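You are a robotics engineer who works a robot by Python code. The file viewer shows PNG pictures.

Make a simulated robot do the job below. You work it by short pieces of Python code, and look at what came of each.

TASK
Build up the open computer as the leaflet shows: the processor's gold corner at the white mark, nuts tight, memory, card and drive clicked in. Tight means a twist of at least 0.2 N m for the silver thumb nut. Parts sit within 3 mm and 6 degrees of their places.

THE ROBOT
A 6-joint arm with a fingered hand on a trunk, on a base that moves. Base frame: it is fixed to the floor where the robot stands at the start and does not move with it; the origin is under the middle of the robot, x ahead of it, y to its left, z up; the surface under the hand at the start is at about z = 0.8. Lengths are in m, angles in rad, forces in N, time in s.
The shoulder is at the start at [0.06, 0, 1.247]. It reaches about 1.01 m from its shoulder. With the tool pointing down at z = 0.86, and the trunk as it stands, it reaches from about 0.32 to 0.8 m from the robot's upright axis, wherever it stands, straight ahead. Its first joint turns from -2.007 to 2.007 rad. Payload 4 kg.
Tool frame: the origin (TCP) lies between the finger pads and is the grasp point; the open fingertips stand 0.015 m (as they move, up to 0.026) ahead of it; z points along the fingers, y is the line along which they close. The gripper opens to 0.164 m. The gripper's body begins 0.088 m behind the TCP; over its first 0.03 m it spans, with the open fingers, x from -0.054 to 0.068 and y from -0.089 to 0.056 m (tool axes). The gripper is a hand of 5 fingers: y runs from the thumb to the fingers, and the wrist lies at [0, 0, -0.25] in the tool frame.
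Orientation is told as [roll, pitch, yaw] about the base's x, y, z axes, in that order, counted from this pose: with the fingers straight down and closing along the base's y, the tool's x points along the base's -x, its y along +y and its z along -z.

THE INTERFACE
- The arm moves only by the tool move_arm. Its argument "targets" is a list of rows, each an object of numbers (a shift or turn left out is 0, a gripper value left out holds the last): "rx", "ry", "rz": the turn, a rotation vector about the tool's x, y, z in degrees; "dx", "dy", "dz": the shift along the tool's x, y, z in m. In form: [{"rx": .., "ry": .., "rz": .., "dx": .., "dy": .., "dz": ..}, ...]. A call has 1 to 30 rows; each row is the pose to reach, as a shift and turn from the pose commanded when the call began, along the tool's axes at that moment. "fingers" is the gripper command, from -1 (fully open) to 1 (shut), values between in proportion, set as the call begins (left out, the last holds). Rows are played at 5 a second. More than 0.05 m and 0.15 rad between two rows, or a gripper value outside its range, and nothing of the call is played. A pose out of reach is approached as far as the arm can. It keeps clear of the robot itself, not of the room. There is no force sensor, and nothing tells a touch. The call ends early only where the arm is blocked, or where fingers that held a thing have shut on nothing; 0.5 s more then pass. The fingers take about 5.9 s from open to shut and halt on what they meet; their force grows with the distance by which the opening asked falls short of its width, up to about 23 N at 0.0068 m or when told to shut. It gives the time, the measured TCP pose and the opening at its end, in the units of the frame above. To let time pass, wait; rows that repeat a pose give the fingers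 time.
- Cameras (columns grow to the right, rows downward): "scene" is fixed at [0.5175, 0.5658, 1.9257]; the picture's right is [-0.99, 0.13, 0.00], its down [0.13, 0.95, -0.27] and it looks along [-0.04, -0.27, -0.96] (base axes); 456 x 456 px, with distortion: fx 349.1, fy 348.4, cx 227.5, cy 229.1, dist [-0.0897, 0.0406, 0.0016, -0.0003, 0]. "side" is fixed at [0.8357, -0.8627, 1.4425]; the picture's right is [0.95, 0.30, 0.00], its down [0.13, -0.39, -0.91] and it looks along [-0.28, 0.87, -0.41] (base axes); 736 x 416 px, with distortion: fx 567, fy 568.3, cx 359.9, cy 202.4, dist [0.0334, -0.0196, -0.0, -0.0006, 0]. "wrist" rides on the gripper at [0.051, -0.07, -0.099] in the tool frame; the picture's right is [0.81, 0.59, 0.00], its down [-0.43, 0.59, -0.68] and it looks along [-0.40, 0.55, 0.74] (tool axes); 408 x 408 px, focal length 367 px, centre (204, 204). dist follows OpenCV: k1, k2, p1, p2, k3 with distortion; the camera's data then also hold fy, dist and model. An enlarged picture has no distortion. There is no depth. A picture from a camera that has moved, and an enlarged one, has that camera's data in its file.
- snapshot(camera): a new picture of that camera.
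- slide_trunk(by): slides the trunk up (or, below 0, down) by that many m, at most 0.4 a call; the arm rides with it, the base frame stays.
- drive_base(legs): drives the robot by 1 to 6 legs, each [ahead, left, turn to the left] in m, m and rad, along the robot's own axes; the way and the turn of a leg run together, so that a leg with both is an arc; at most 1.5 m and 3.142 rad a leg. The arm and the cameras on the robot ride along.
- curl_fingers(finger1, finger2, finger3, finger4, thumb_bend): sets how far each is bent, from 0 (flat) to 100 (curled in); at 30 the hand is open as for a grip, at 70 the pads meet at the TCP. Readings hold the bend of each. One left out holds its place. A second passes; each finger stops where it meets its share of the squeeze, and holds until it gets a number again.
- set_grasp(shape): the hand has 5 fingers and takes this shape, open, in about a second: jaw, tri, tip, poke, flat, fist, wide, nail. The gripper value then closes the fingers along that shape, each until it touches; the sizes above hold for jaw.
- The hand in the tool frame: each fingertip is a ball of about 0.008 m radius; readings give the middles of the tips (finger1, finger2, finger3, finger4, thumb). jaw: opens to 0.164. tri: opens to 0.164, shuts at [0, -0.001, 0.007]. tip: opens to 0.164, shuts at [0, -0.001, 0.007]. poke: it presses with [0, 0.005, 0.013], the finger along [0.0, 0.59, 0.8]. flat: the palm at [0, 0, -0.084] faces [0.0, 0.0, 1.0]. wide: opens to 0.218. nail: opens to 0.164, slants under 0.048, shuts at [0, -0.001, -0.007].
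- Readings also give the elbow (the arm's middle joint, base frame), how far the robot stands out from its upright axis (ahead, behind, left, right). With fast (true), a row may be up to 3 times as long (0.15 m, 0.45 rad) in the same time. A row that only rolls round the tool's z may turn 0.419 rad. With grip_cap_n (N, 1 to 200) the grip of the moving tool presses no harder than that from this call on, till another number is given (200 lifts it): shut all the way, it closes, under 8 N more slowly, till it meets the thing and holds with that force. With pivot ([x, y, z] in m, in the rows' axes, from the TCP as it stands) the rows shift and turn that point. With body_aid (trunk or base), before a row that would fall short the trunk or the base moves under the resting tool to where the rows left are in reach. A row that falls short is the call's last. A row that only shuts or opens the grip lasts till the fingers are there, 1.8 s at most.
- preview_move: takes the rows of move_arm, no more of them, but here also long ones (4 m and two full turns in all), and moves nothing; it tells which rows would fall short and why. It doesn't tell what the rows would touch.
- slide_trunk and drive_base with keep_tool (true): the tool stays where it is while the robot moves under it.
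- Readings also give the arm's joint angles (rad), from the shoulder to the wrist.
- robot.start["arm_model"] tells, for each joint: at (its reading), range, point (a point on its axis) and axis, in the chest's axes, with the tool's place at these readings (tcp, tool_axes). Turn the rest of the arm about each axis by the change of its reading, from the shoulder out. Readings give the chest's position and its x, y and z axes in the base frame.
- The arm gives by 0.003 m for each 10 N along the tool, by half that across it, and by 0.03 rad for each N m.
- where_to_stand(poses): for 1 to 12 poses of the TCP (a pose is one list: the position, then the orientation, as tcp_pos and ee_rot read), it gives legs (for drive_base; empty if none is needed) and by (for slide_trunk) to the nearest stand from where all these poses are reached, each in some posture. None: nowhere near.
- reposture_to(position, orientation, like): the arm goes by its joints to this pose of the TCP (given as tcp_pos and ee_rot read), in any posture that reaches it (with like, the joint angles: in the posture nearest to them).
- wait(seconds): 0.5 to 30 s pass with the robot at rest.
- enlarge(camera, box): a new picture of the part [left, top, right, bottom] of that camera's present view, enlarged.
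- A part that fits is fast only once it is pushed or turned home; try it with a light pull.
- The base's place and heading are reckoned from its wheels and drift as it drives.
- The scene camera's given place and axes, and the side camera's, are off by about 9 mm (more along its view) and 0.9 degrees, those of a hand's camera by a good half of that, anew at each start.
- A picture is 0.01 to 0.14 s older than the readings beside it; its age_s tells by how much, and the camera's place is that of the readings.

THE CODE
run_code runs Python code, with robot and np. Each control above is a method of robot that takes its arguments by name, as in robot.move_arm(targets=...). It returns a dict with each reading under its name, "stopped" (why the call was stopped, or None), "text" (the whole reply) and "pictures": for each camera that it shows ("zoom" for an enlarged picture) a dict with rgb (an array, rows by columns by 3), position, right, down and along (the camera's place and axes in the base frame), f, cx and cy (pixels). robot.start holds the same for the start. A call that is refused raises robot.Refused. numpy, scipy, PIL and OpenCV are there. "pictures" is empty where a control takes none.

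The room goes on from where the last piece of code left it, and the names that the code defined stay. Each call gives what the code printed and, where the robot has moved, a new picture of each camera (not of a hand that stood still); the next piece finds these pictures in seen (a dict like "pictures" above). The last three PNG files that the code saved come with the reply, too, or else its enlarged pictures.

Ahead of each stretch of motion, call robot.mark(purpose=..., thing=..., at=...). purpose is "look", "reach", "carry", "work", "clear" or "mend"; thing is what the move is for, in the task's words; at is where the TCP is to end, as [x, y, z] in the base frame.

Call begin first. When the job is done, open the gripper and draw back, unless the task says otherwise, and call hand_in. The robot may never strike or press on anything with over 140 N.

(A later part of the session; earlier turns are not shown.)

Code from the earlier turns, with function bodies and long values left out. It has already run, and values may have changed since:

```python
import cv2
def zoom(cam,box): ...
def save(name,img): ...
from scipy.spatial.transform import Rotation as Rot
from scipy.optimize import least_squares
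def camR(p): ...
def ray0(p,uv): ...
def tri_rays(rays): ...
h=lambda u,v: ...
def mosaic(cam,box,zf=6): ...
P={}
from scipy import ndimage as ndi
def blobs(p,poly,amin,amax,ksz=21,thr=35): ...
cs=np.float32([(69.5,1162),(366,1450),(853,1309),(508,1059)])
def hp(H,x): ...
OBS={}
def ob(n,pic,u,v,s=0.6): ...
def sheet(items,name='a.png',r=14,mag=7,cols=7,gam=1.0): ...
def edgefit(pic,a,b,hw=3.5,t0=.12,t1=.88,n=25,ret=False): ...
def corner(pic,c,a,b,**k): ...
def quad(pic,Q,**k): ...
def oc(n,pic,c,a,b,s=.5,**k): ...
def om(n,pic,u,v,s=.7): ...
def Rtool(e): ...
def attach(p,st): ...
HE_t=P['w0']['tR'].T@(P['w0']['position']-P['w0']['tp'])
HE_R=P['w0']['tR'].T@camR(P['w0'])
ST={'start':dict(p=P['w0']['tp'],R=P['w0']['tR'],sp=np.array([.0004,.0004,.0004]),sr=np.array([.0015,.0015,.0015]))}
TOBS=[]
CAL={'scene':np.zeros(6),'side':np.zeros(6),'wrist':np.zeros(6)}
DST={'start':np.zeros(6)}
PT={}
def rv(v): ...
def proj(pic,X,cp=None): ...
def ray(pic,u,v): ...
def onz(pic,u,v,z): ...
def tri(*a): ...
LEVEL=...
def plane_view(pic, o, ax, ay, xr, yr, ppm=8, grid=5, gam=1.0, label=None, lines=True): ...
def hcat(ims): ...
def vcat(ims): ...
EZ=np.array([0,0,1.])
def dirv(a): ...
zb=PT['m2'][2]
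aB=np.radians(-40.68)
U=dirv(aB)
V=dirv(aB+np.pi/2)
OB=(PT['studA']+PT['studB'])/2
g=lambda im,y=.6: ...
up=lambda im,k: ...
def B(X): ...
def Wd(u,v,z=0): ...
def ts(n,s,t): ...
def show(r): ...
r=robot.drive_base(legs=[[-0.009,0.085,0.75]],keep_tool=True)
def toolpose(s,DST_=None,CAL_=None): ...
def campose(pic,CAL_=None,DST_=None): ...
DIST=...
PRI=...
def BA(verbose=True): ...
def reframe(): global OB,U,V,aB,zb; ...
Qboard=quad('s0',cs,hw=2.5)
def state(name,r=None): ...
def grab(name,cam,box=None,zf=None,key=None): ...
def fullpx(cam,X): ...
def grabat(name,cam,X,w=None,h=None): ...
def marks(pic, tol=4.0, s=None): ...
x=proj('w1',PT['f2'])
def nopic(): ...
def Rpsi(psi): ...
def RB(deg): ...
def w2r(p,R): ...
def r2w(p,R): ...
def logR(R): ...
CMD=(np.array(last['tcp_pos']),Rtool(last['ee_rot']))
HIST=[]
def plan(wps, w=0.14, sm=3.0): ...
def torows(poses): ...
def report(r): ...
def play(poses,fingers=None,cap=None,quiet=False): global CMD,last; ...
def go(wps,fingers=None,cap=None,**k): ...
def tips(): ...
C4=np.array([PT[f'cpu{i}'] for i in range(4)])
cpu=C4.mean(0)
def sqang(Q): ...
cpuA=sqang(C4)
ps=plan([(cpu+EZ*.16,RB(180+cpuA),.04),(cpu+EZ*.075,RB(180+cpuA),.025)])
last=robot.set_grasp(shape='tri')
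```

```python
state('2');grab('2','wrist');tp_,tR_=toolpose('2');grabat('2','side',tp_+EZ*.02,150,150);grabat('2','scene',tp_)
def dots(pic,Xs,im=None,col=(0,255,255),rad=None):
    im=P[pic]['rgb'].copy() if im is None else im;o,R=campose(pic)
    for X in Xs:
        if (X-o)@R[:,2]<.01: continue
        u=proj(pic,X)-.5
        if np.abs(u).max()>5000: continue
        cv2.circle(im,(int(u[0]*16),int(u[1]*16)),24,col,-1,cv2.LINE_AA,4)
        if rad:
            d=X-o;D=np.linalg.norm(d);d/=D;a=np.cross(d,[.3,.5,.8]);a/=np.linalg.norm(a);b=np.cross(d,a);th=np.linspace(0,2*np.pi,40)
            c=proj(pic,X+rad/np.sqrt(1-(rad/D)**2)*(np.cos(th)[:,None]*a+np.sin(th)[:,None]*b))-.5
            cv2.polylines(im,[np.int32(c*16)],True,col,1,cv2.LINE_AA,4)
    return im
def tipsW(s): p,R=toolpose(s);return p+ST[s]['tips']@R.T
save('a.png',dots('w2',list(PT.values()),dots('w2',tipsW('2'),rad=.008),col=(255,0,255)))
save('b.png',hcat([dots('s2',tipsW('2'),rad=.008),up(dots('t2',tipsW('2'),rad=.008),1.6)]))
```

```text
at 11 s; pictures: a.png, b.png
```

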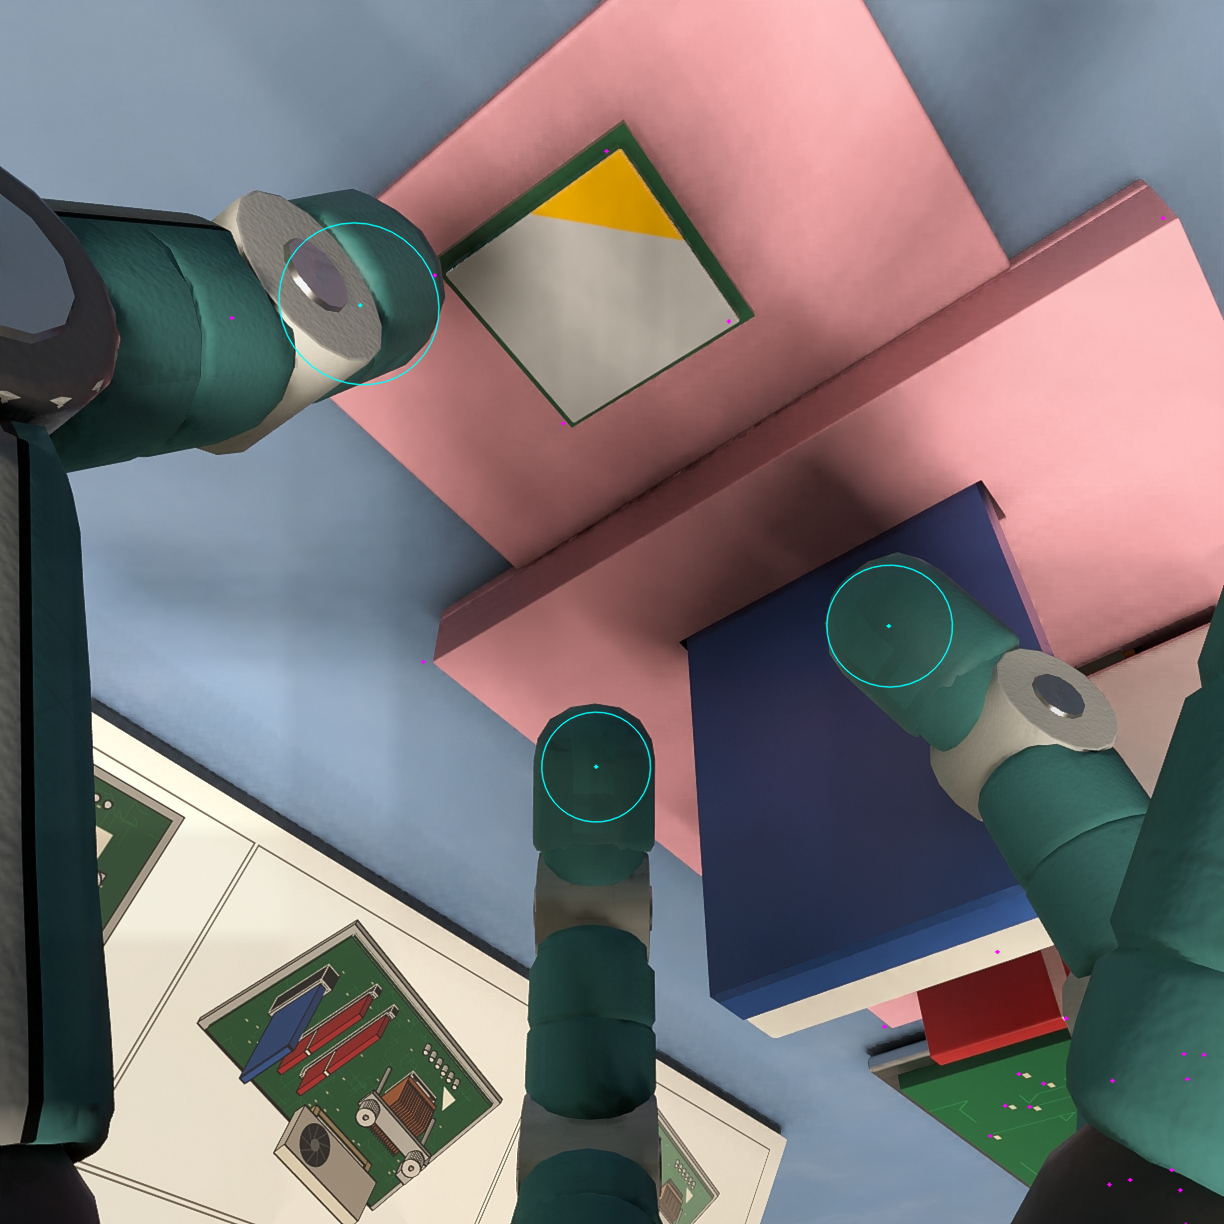

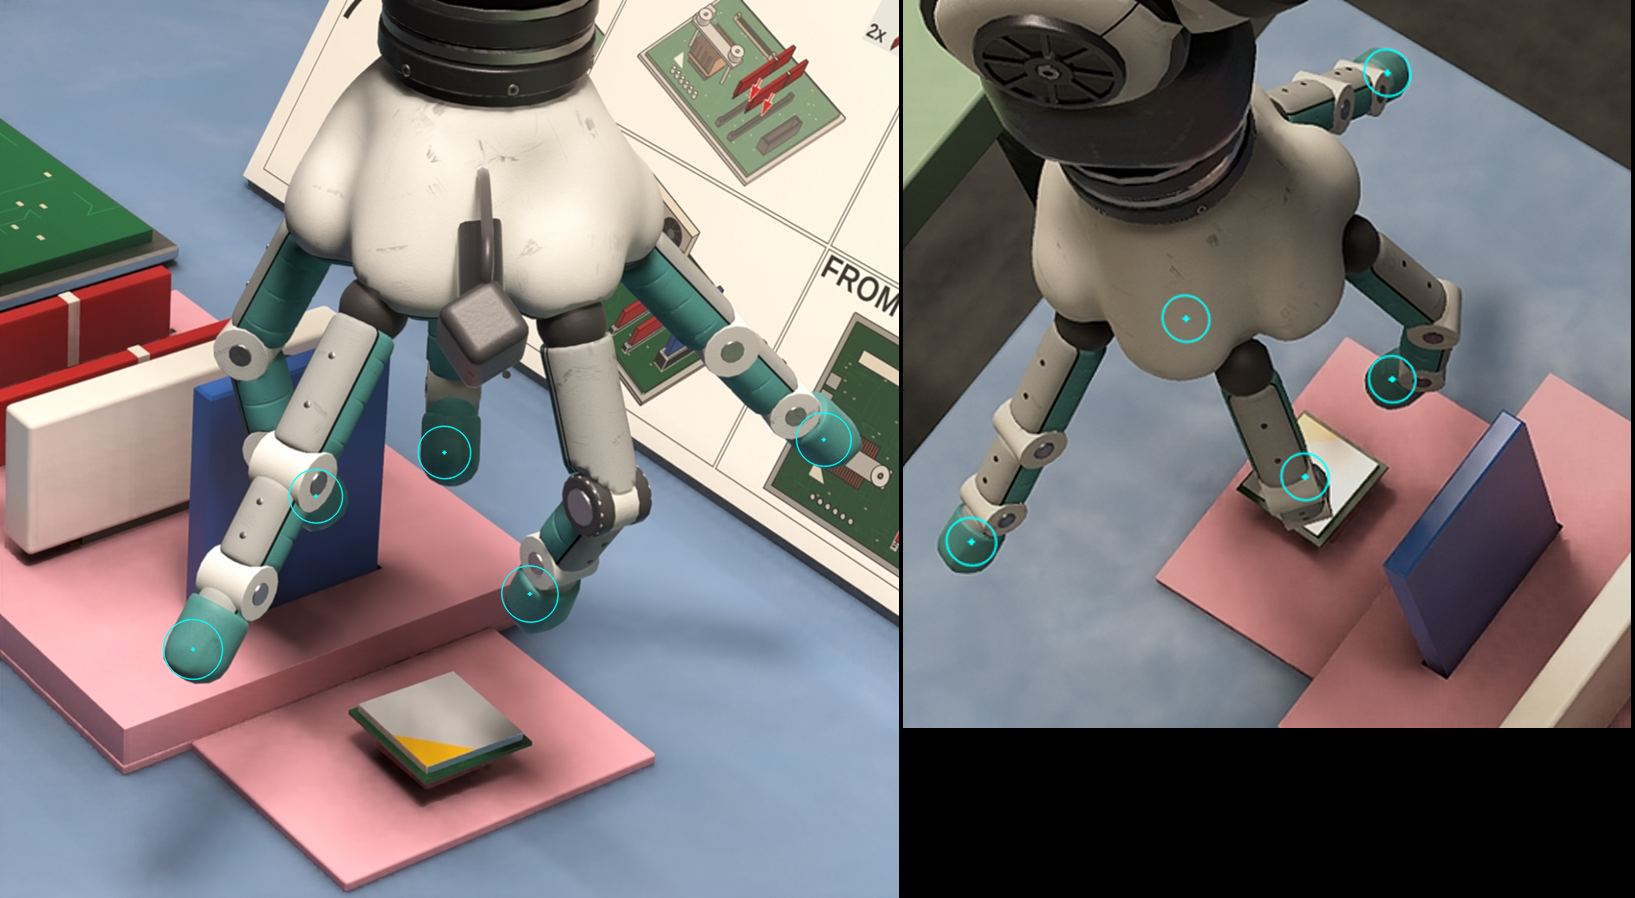

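```python
it=[]
qw=quad('w2',[(621,149),(447,274),(572,423),(741,320)],hw=2.5)
for i in range(4): om(f'cpu{i}','w2',*qw[i],1.2)
oc('f1','w2',(434,662),(800,444),(530,738),.5); oc('f0','w2',(1179,218),(800,444),(1222,317),.5)
marks('w2',tol=5)
tq=ST['2']['tips']
TOBS+= [('s2',tq[0],199,651,3),('s2',tq[2],448,454,3),('w2',tq[2],594,766,5),('w2',tq[1],895,623,7),('t2',tq[3],(967-903)/1.6,544/1.6,2.5),('t2',tq[0],(1385-903)/1.6,72/1.6,2.5)]
BA()
C4=np.array([PT[f'cpu{i}'] for i in range(4)]);cpu=C4.mean(0);cpuA=sqang(C4);print(B(cpu),cpuA,cpu,zb)
cu=dirv(aB+np.radians(cpuA));cv_=np.cross(EZ,cu)
save('a.png',vcat([plane_view('s2',cpu+cu*.020,cv_,EZ,(-26,26),(-16,4),ppm=22,grid=2,gam=.7),plane_view('w2',cpu,cu,cv_,(-26,26),(-26,26),ppm=12,grid=2)]))
```

```text
w2 5 marks; offset [-3.01 -1.69  8.57]
scene [-6.73 -3.84 -4.25 16.09 -2.58 -1.43] +- [1.89 1.98 1.32 2.04 1.57 2.51]
side [-11.86  -0.4    3.47   1.52   5.87  -3.64] +- [2.85 1.36 0.88 0.44 2.33 1.15]
wrist [ 1.1   1.23 -1.04  3.82 -0.39 -5.01] +- [0.56 0.54 0.48 1.46 2.03 1.85]
base [  0.27   0.74  -0.06   0.01   0.04 -11.75] +- [0.79 1.12 0.19 0.29 0.29 1.84]
  start [ 0.03  0.    0.25 -0.26  0.46  0.35]
  1 [-0.32  0.06 -0.06  0.57  0.55  0.22]
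  2 [ 0.33 -0.06 -0.19  0.15 -1.18 -1.12]
[('t0', 55, 0.2, []), ('s0', 46, 0.16, []), ('w0', 18, 0.09, []), ('w1', 14, 0.05, []), ('w2', 11, 0.38, [])]
[[1.4, 1.1], [0.7, 1.0], [-2.4, -0.9], [1.5, 0.7], [0.5, 0.9], [0.4, -1.6], [-2.4, -0.2], [5.9, 3.0], [0.8, 0.2], [1.6, -0.5], [5.0, 1.1], [-3.4, 2.6], [0.4, 0.9], [-1.2, 2.5]]
[520.4605  28.4176   5.0555] -2.385393181826398 [ 0.7003 -0.0008  0.8203] 0.8152007199861745
at 11 s; pictures: a.png
```

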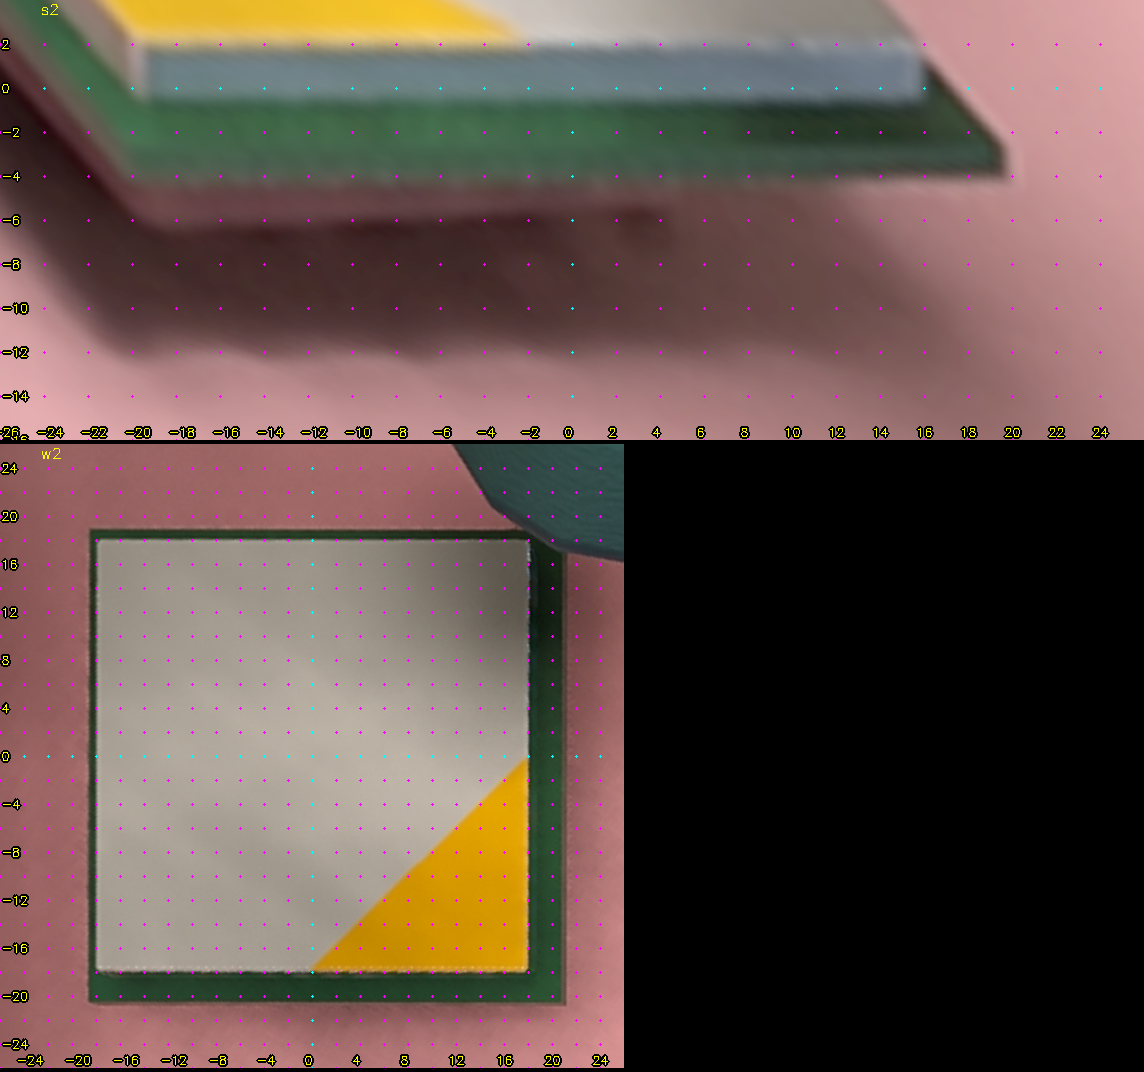

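```python
def bend(r): return float(30+(90-r)/2.05)
TC=[CMD]   # the commanded pose as composed from the rows alone
_play=play
def play(poses,fingers=None,cap=None,quiet=False):
    p,R=poses[-1];d=CMD[1].T@(p-CMD[0]);dR=CMD[1].T@R
    r=_play(poses,fingers,cap,quiet);TC[0]=(TC[0][0]+TC[0][1]@d,TC[0][1]@dR);HIST[-1]=HIST[-1]+(TC[0],);return r
def sync(s=None):
    global CMD
    CMD=w2r(*toolpose(s)) if s else (np.array(last['tcp_pos']),Rtool(last['ee_rot']))
def curl(**k):
    global last
    last=robot.curl_fingers(**k);report(last);tips()
sync('2')
Rg=RB(180+cpuA);pg=cpu+Rg[:,1]*.0137+EZ*(-.004+.0033+.0068)
robot.mark(purpose='reach',thing='processor',at=pg.tolist())
curl(finger2=bend(22),finger3=bend(22),thumb_bend=bend(46.4))
go([(pg+EZ*.03,Rg,.018),(pg,Rg,.010)],cap=8);tips()
state('3');grab('3','wrist');grabat('3','side',cpu+EZ*.01)
save('a.png',dots('w3',C4,dots('w3',tipsW('3'),rad=.008),col=(255,0,255))[100:900,100:1100])
save('b.png',up(dots('s3',tipsW('3'),rad=.008)[50:350,180:560],3))
print(B(tipsW('3'))-B(cpu))
```

```text
t 12.3 stop None | B [520.9  26.3  81.9] psi 177.90 | meas-cmd [0.1 0.  0.4] [-0.9 -0.2  1.1] | w 0.0988 bend [0.0, 63.0, 62.0, 0.0, 51.0] q6 -2.562 trunk 0.215
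tips [[111.7, -35.9, -9.7], [14.5, 19.5, 7.0], [-14.1, 18.7, 6.7], [-112.4, -36.7, -9.8], [0.4, -47.0, 6.6]]
t 14.0 stop None | B [506.5  30.4   8.4] psi 177.78 | meas-cmd [-0.3  1.5 -2.7] [-4.   1.2  2.9] | w 0.0988 bend [0.0, 63.0, 63.0, 0.0, 51.0] q6 -2.539 trunk 0.215
tips [[111.7, -35.9, -9.7], [12.1, 18.3, 5.7], [-13.4, 18.5, 7.2], [-112.4, -36.7, -9.8], [0.4, -47.0, 6.6]]
[[  17.601  -110.9411   13.4674]
 [ -32.7235   -9.3806   -2.2763]
 [ -31.9386   16.1019   -3.8785]
 [  27.0704  112.9587   12.6664]
 [  32.9791   -0.2196   -3.291 ]]
at 14 s; pictures: scene, wrist, side, a.png, b.png
```

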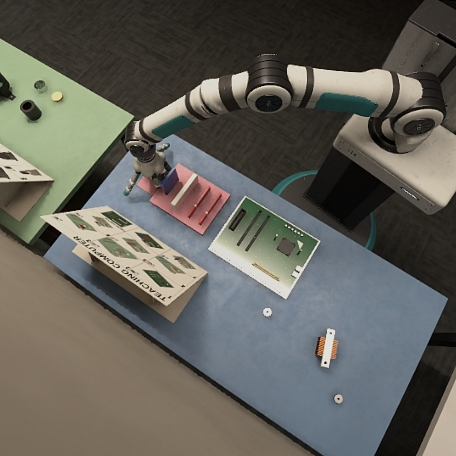

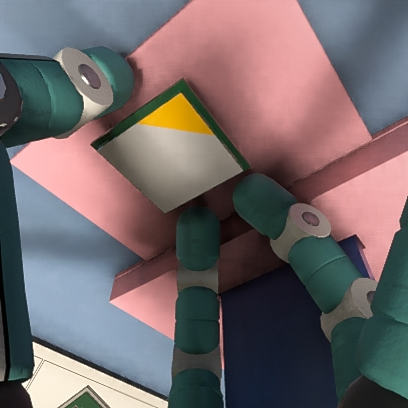

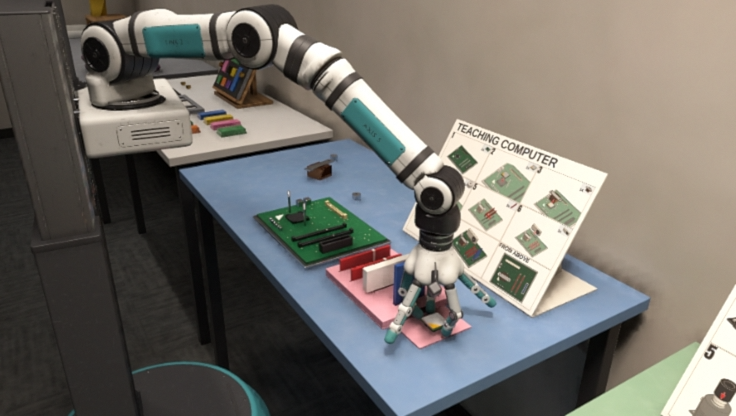

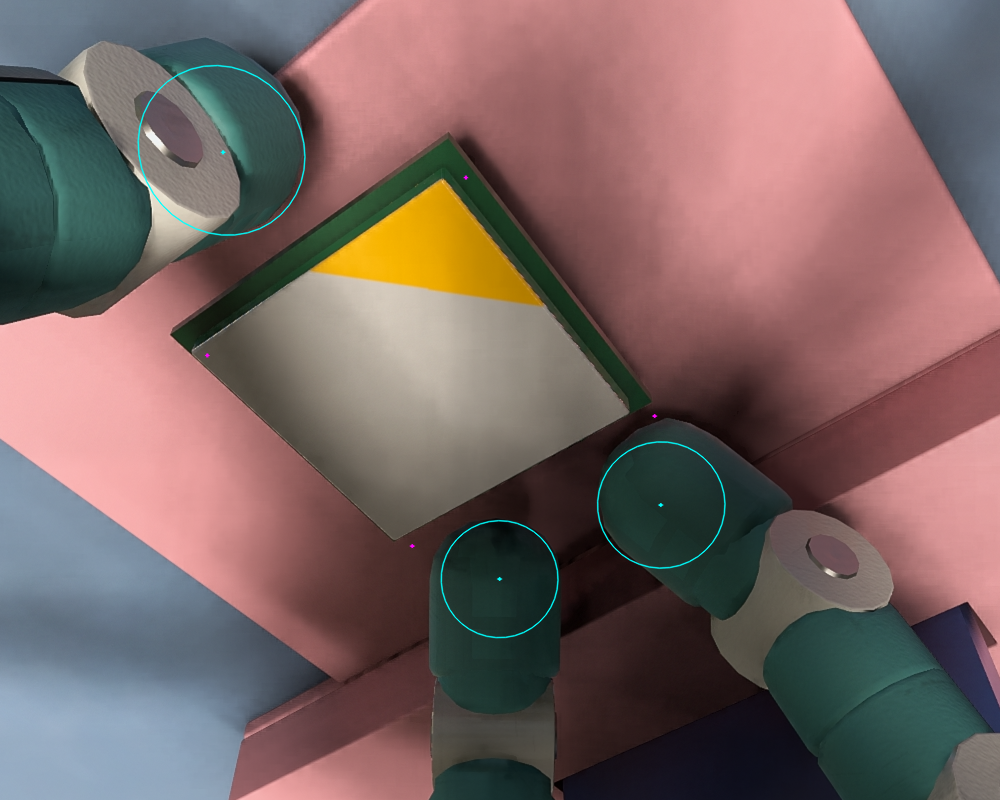

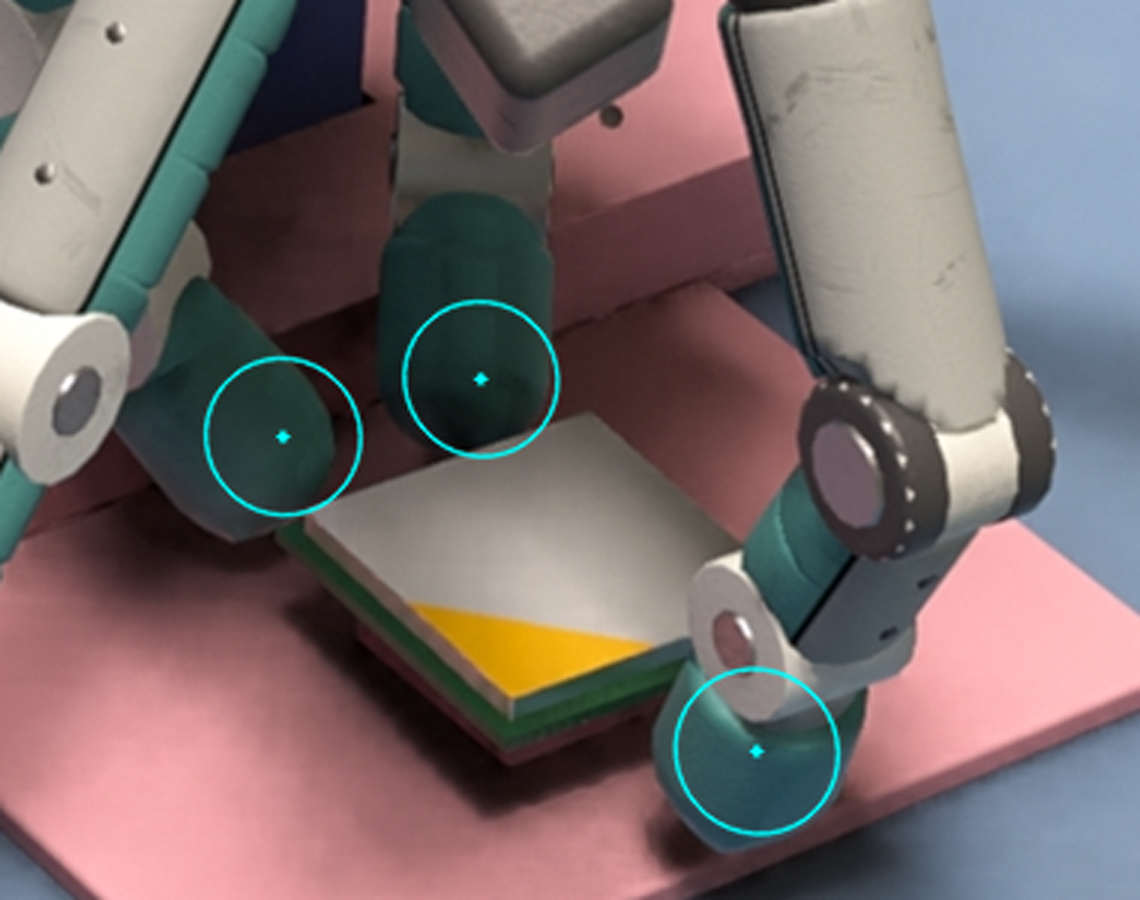

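```python
qw=quad('w3',[(543,279),(293,451),(497,640),(728,511)],hw=3)
it=[]
for i in range(4): om(f'cpu{i}','w3',*qw[i],1.2)
oc('f1','w3',(331,900),(520,795),(420,965),.6)
sheet(it,cols=5)
tq=ST['3']['tips']
TOBS+=[('s3',tq[2],180+466/3,50+378/3,3),('w3',tq[2],595,680,7)]
for s in ST: ST[s]['sp']=np.full(3,.001);ST[s]['sr']=np.full(3,.003)
_state=state
def state(name,r=None):
    _state(name,r);ST[name]['sp']=np.full(3,.001);ST[name]['sr']=np.full(3,.003);ST[name]['tc']=TC[0]
ST['3']['tc']=TC[0];ST['2']['tc']=HIST[0][0];ST['1']['tc']=(ST['1']['p'],ST['1']['R'])
BA()
C4=np.array([PT[f'cpu{i}'] for i in range(4)]);cpu=C4.mean(0)
print(B(tipsW('3'))-B(cpu))
def cmp(s):
    p,R=w2r(*toolpose(s));Bm=np.stack([U,V,EZ]);pw,Rw=toolpose(s)
    print(s,'true B',np.round(B(pw),2),'psi %.2f'%np.degrees(np.arctan2(Rw[:,1]@V,Rw[:,1]@U)),'tilt',np.round((Bm@Rw[:,2])[:2]*1000,1),'| true-TC',np.round(Bm@(p-ST[s]['tc'][0])*1000,2),np.round(Bm@logR(R@ST[s]['tc'][1].T)*1000,1))
for s in '123': cmp(s)
p_,R_=toolpose('3');print('cpu in tool',(cpu-p_)@R_*1000)
for s in '123':
    p=P['w'+s];print(ST[s]['R'].T@(p['position']-ST[s]['p'])*1000, logR(HE_R.T@ST[s]['R'].T@camR(p))*1000)
```

```text
scene [-7.68 -3.73 -3.64 15.62 -3.49 -4.19] +- [2.25 2.17 1.48 2.07 1.7  3.48]
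side [-8.12  0.03  3.37  1.59  3.13 -4.83] +- [4.   1.88 1.03 0.44 3.26 1.55]
wrist [ 1.15  1.42 -1.08  3.05  0.21 -7.53] +- [0.57 0.57 0.48 1.99 2.56 2.46]
base [  0.28   0.48  -0.     0.01  -0.02 -11.7 ] +- [1.4  1.97 0.2  0.3  0.3  3.07]
  start [ 0.17  0.03  0.08 -1.04  1.82  0.82]
  1 [-0.41  0.04 -0.38  0.99  0.76  0.53]
  2 [ 1.54  0.62 -0.86  0.05 -0.84 -0.54]
  3 [-0.89 -0.64  1.29  0.81 -1.46 -1.24]
[('t0', 55, 0.19, []), ('s0', 46, 0.21, []), ('w0', 18, 0.07, []), ('w1', 14, 0.03, []), ('w2', 11, 0.4, []), ('w3', 5, 0.78, [])]
[[1.2, 0.3], [-0.3, 0.3], [-3.3, -0.9], [1.7, 0.1], [0.1, 0.4], [-0.1, -1.7], [-2.3, -0.2], [3.6, 1.5], [0.5, 0.5], [2.2, 0.4], [3.0, -0.6], [-5.2, 1.6], [0.1, 0.3], [-1.2, 2.5], [-1.3, -3.0], [2.8, -2.7]]
[[  16.6593 -113.5105   15.2037]
 [ -33.2396  -11.7201   -0.4099]
 [ -32.3496   13.7614   -1.9709]
 [  27.044   110.3498   14.7659]
 [  32.5005   -2.8262   -1.3683]]
1 true B [201.69  44.57 237.24] psi 130.50 tilt [-0.1 -4.1] | true-TC [-0.33 -0.24 -0.38] [0.3 1.2 0.5]
2 true B [521.52  26.21  81.45] psi 177.70 tilt [-5.3  3.8] | true-TC [ 0.61 -2.34  1.21] [ 3.7  5.3 -0.8]
3 true B [506.45  28.08  10.3 ] psi 177.55 tilt [-0.6 -2.4] | true-TC [-0.77 -2.96  0.5 ] [1.6 5.7 0.3]
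cpu in tool [ -1.0302 -14.4077   5.2434]
[ 50.2874 -70.5405 -97.2182] [-3.4269 -0.512   1.048 ]
[ 51.2072 -69.9973 -97.3758] [-1.7854 -2.6524 -0.0928]
[ 51.2308 -70.1131 -97.666 ] [-3.4648 -0.5558  0.229 ]
at 14 s; pictures: a.png
```

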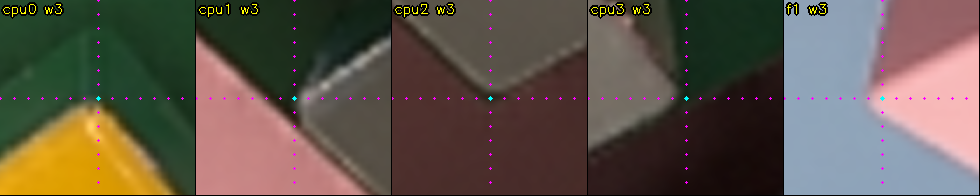

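```python
sync('3')
Rg=RB(180+cpuA);pg=cpu+Rg[:,1]*.0139+EZ*(-.004+.0033+.0068)
play([w2r(pg,Rg)])
curl(finger2=69,finger3=69,thumb_bend=57)
state('4');grab('4','wrist');grabat('4','side',cpu+EZ*.01)
save('a.png',hcat([dots('w4',C4,dots('w4',tipsW('4'),rad=.008),col=(255,0,255))[100:800,200:900],up(dots('s4',tipsW('4'),rad=.008)[80:350,200:540],2.6)]))
```

```text
t 14.6 stop None | B [508.1  30.9  11.7] psi 177.68 | meas-cmd [1.1 1.8 0.6] [-1.2 -8.   1.1] | w 0.0988 bend [0.0, 63.0, 63.0, 0.0, 51.0] q6 -2.538 trunk 0.215
t 15.8 stop None | B [508.5  30.8  12. ] psi 177.68 | meas-cmd [1.5 1.7 0.9] [-1.2 -8.   1.1] | w 0.0982 bend [0.0, 64.0, 64.0, 0.0, 57.0] q6 -2.538 trunk 0.215
tips [[111.7, -35.9, -9.7], [10.9, 14.8, 8.0], [-10.7, 15.6, 8.4], [-112.4, -36.7, -9.8], [0.3, -37.0, 6.9]]
at 16 s; pictures: scene, wrist, side, a.png
```

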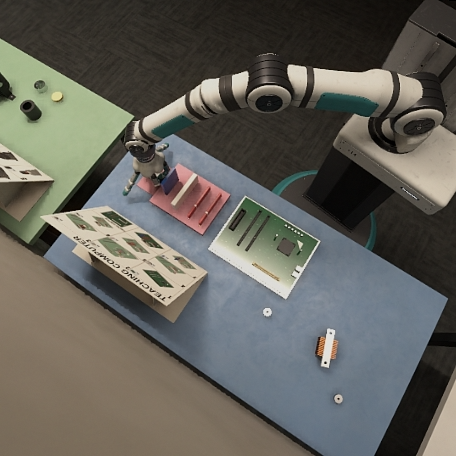

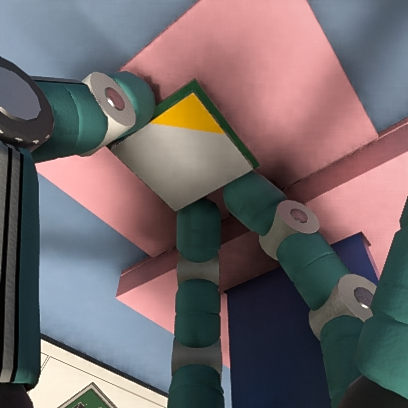

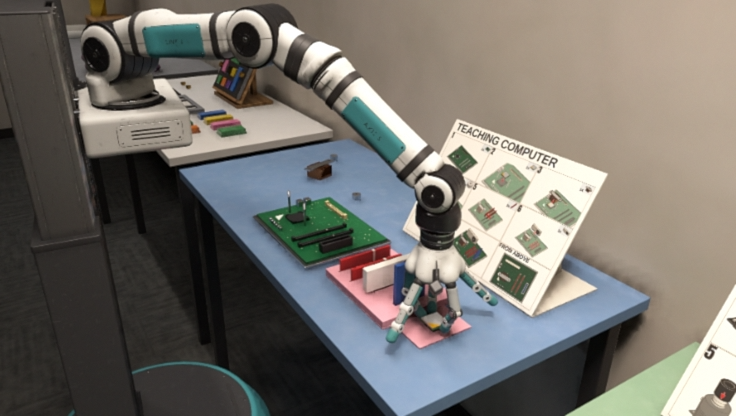

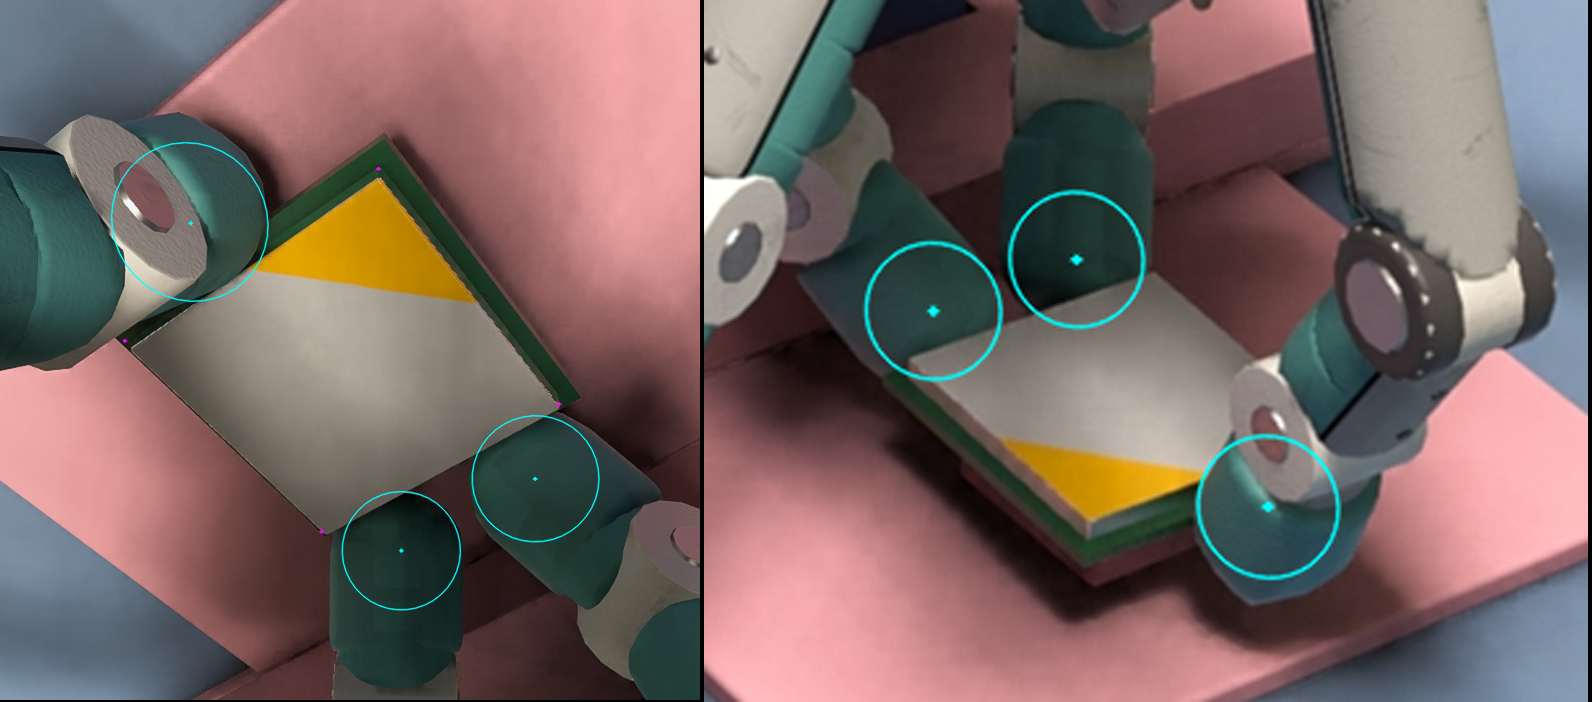

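```python
def tproj(pic,Xt):
    c=CAL['wrist'];return proj(pic,Xt,(HE_t+c[:3],HE_R@rv(c[3:])))
LID=np.array([[18,-18,0],[18,18,0],[-18,18,0],[-18,-18,0]])*.001*.997
def cpu_in_tool(pic,init):
    p,R=init
    for hw in(9,3):
        uv=tproj(pic,p+LID@R.T)
        L=[edgefit(pic,uv[0],uv[1],hw=hw,t0=.05,t1=.42)]+[edgefit(pic,uv[i],uv[(i+1)%4],hw=hw) for i in(1,2,3)]
        X=np.array([np.cross(L[i-1],L[i]) for i in range(4)]);X=X[:,:2]/X[:,2:]
        s=least_squares(lambda x:(tproj(pic,p+x[:3]+LID@(rv(x[3:])@R).T)-X).ravel(),np.zeros(6),x_scale=.001)
        p,R=p+s.x[:3],rv(s.x[3:])@R
    print(pic,'cpu in tool',np.round(p*1000,2),'rot deg',np.round(np.degrees(logR(R@Rc0.T)),2),'res',np.round(np.abs(s.fun).max(),1));return p,R
Rc0=np.array([[0,-1,0],[-1,0,0],[0,0,-1.]])
s=least_squares(lambda x:(tproj('w4',x[:3]+LID@(rv(x[3:])@Rc0).T)-[(579,278),(332,448),(526,634),(757,505)]).ravel(),[0,-.013,.006,0,0,0],x_scale=.001)
cin=cpu_in_tool('w4',(s.x[:3],rv(s.x[3:])@Rc0))
robot.mark(purpose='carry',thing='processor',at=Wd(0,12,18).tolist())
go([(pg+EZ*.02,Rg,.008)]);tips()
state('5');grab('5','wrist',[60,60,300,260]);grabat('5','side',cpu+EZ*.02)
cin=cpu_in_tool('w5',cin)
save('a.png',up(P['s5']['rgb'][40:380,200:540],2.6))
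```

```text
w4 cpu in tool [  1.59 -11.65   6.86] rot deg [ 0.16 -0.13 -0.43] res 0.6
t 17.2 stop None | B [508.1  29.5  31.3] psi 177.68 | meas-cmd [1.1 0.5 0.2] [ 0.9 -5.   1.1] | w 0.0979 bend [0.0, 65.0, 65.0, 0.0, 56.0] q6 -2.539 trunk 0.215
tips [[111.7, -35.9, -9.7], [8.2, 12.6, 8.5], [-10.5, 13.2, 8.5], [-112.4, -36.7, -9.8], [0.3, -37.0, 6.9]]
w5 cpu in tool [  1.74 -12.77   6.06] rot deg [-1.53  1.61  0.35] res 0.6
at 17 s; pictures: scene, wrist, side, a.png
```

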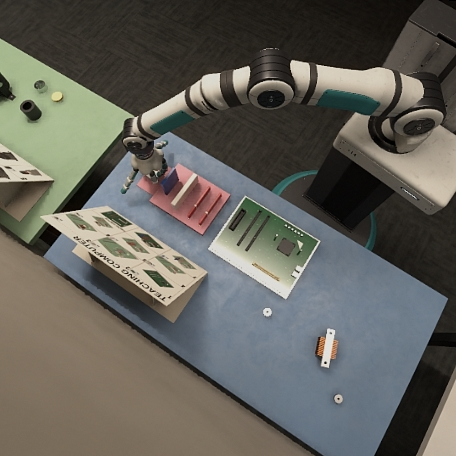

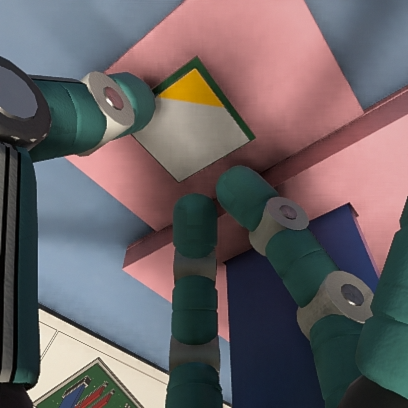

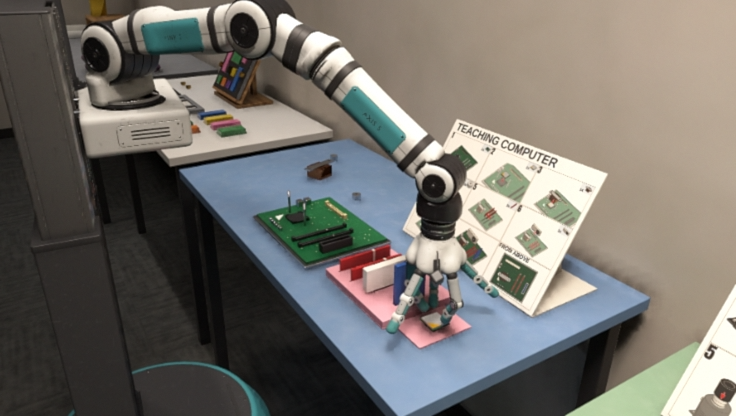

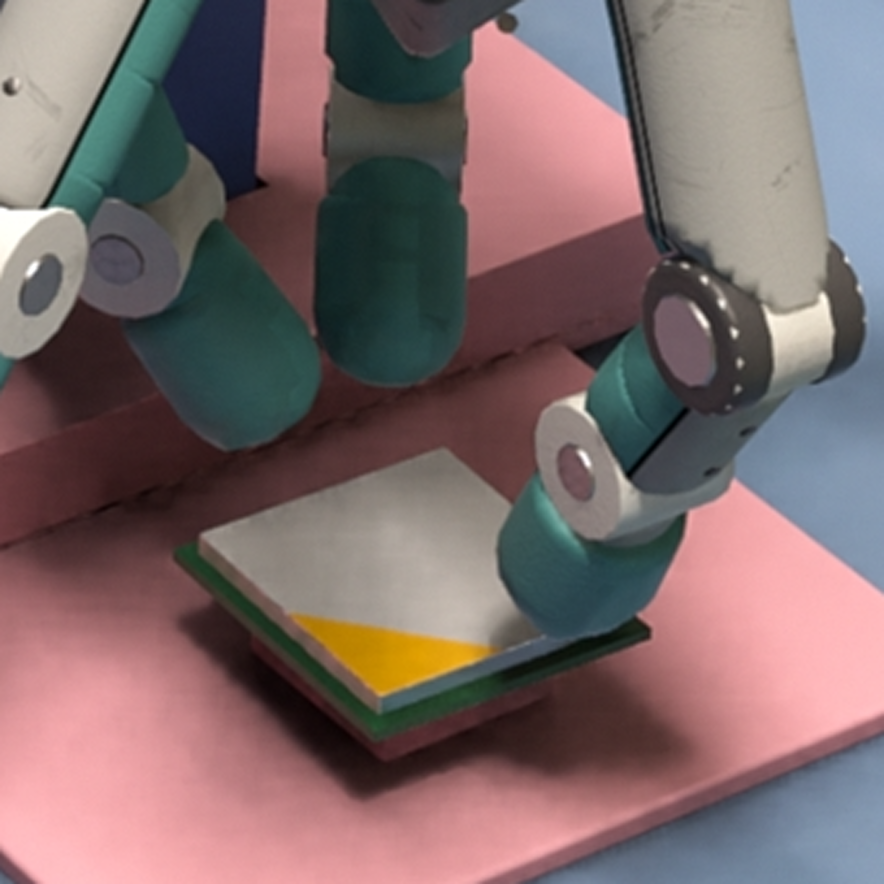

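```python
grab('5','wrist');grabat('5','scene',cpu)
def tray(pic,u,v):
    c=CAL['wrist'];p=P[pic];d=HE_R@rv(c[3:])@np.array([(u-p['cx'])/p['f'],(v-p['cy'])/p['f'],1]);return HE_t+c[:3],d/np.linalg.norm(d)
def tplane(pic,o,ax,ay,xr,yr,**k):
    p,R=toolpose(P[pic]['st']);return plane_view(pic,p+R@np.asarray(o,float),R@np.asarray(ax,float),R@np.asarray(ay,float),xr,yr,**k)
d2=np.array([.5878,.809,0]);n2=np.array([.809,-.5878,0])
save('a.png',vcat([hcat([tplane('w'+s,[.0095,0,0],[0,-1,0],[0,0,-1],(22,68),(-15,30),ppm=8,gam=.7) for s in '2345']),hcat([tplane('w'+s,n2*.0095,d2,[0,0,-1],(12,58),(-15,30),ppm=8,gam=.7) for s in '2345']),
 hcat([plane_view('s'+s,cpu,cu,cv_,(-23,23),(-23,23),ppm=8,grid=2) for s in '2345'])]))
```

```text
at 17 s; pictures: a.png
```

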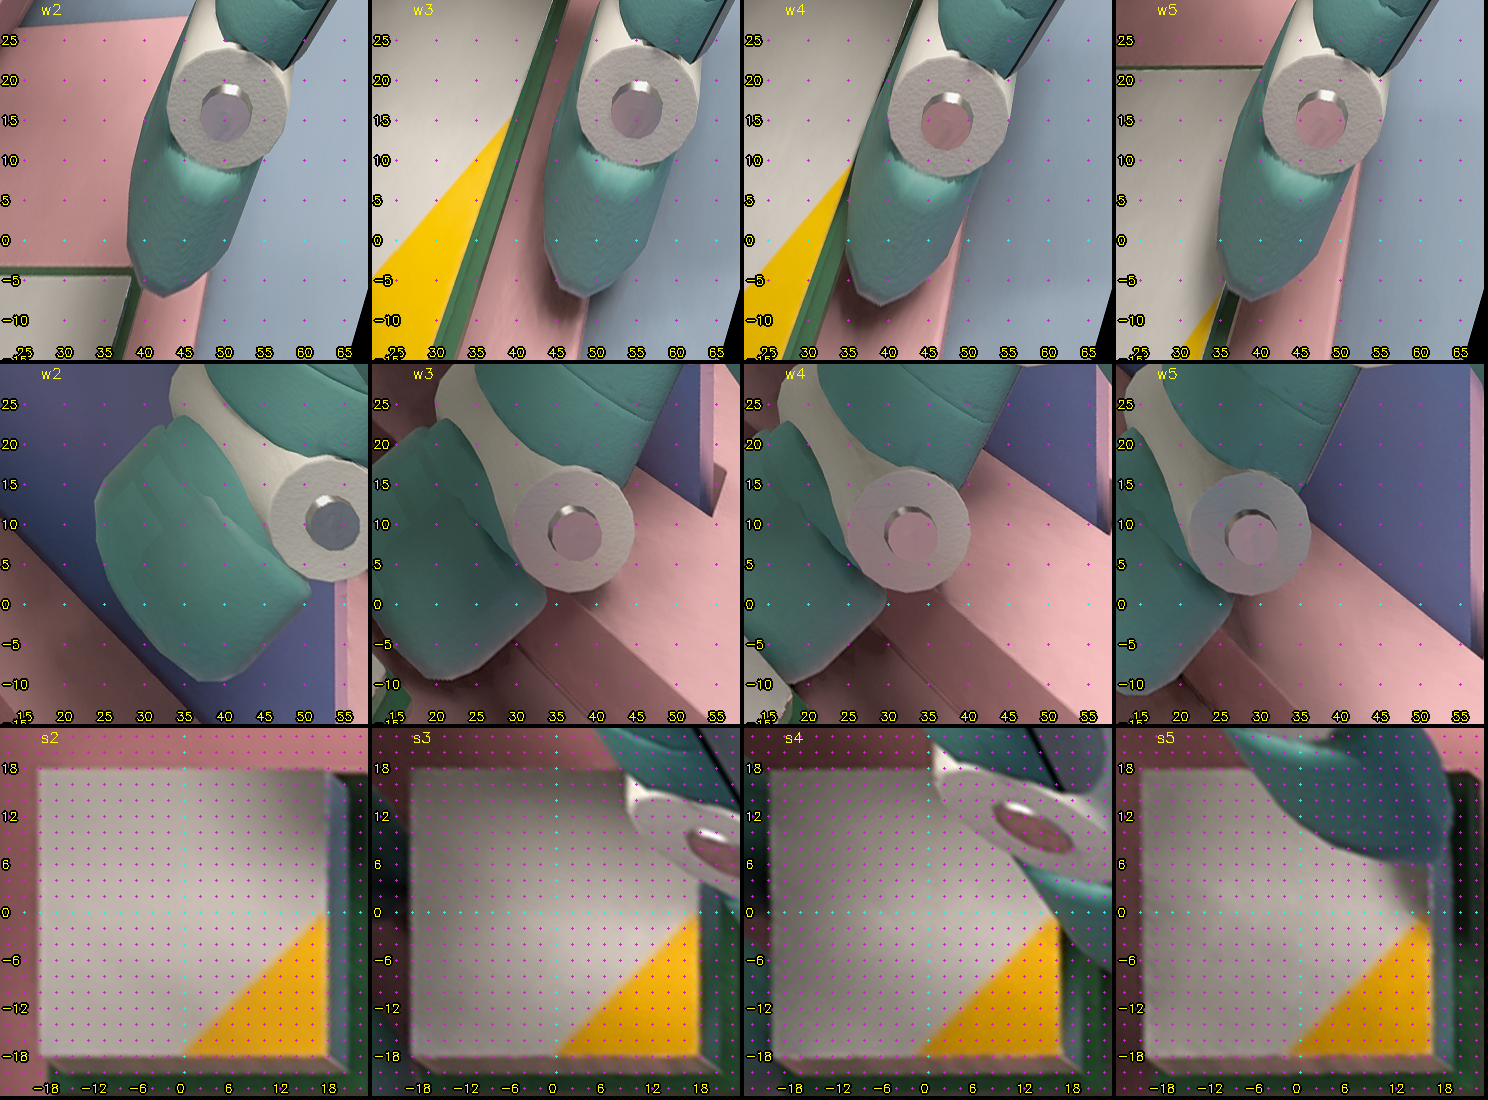

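```python
C5=C4-cu*.0018
it=[]
uv=np.array([(597,203),(390,394),(541,540),(747,424)])
L=[edgefit('w5',uv[0],uv[1],hw=6,t0=.05,t1=.5),edgefit('w5',uv[1],uv[2],hw=5,t0=.2),edgefit('w5',uv[2],uv[3],hw=5),edgefit('w5',uv[3],uv[0],hw=6)]
X=np.array([np.cross(L[i-1],L[i]) for i in range(4)]);X=X[:,:2]/X[:,2:]
for i in range(4): om(f'cpv{i}','w5',*X[i],1.2)
uv=proj('s5',C5)
L=[edgefit('s5',uv[0],uv[1],hw=2,t0=.05,t1=.6),edgefit('s5',uv[1],uv[2],hw=2,t0=.75,t1=.95),edgefit('s5',uv[2],uv[3],hw=2),edgefit('s5',uv[3],uv[0],hw=2)]
X=np.array([np.cross(L[i-1],L[i]) for i in range(4)]);X=X[:,:2]/X[:,2:]
for i in (0,1,2,3): om(f'cpv{i}','s5',*X[i],.7 if i!=1 else 3)
LEVEL[-1]=lambda n:n[:3] in('cpu','cpv')
DIST+=[(f'cpv{i}',f'cpv{(i+1)%4}',.0359,.0001) for i in range(4)]
oc('f1','w5',(369,803),(510,724),(500,897),.6)
sheet(it,cols=9,name='c.png',r=12,mag=6)
BA();cmp('5')
def crop(im,c,r,k): 
    M=np.array([[k,0,k*(r-c[0])+.5*k-.5],[0,k,k*(r-c[1])+.5*k-.5]]);return cv2.warpAffine(im,M,(int(2*r*k),)*2,flags=cv2.INTER_CUBIC)
def view(pic,X,mm,px=400,gam=.7,key='_v'):
    o,R=campose(pic);p=P[pic];r=p['f']*mm/1000/((X-o)@R[:,2]);c=proj(pic,X);k=px/2/r
    P[key]=dict(p,rgb=g(crop(p['rgb'],c,r,k),gam),f=p['f']*k,cx=(p['cx']-c[0]+r)*k,cy=(p['cy']-c[1]+r)*k);return key
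p_,R_=toolpose('5');T5=p_+np.array([d2*.0143+[0,0,.0075],d2*[-1,1,1]*.0155+[0,0,.0075],[0,-.0366,.007]])@R_.T
save('a.png',vcat([hcat([dots(view(pic,X,16,330),[X],rad=.008) for X in T5]) for pic in('w5','s5','t5')]))
```

```text
scene [-7.56 -3.9  -3.69 15.46 -3.33 -4.09] +- [2.25 2.17 1.48 2.07 1.69 3.46]
side [-8.28 -0.16  3.09  1.67  3.25 -4.79] +- [3.98 1.87 1.02 0.44 3.25 1.54]
wrist [ 1.08  1.41 -1.16  3.51  0.47 -7.14] +- [0.56 0.56 0.48 1.95 2.51 2.42]
base [  0.59   0.39   0.01  -0.01  -0.03 -11.64] +- [1.37 1.94 0.2  0.3  0.3  3.02]
  start [ 0.16  0.03 -0.13 -0.99  1.39  0.81]
  1 [-0.64  0.13 -0.61  0.94  0.59  0.51]
  2 [ 1.2   0.61 -1.09  0.42 -1.05 -0.57]
  3 [-1.25 -0.7   1.07  1.17 -1.55 -1.4 ]
  5 [ 0.7  -0.04  0.79 -1.28  0.74  0.03]
[('t0', 55, 0.19, []), ('s0', 46, 0.21, []), ('w0', 18, 0.07, []), ('w1', 14, 0.03, []), ('w2', 11, 0.39, []), ('w3', 5, 0.79, []), ('w5', 5, 15.5, [('cpv1', 33.7), ('cpv2', 7.5)]), ('s5', 4, 2.77, [('cpv2', 2.6)])]
[[1.4, 0.4], [-0.1, 0.3], [-3.2, -1.0], [1.7, 0.2], [0.2, 0.5], [-0.1, -1.6], [-2.3, -0.0], [3.7, 1.6], [0.6, 0.6], [2.2, 0.3], [3.1, -0.6], [-5.1, 1.3], [0.1, 0.3], [-1.2, 2.5], [-1.3, -3.1], [2.9, -2.8]]
5 true B [508.96  30.18  32.35] psi 177.69 tilt [ 5.3 -0.6] | true-TC [ 1.   -2.09  1.46] [1.  0.4 1.4]
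at 17 s; pictures: c.png, a.png
```

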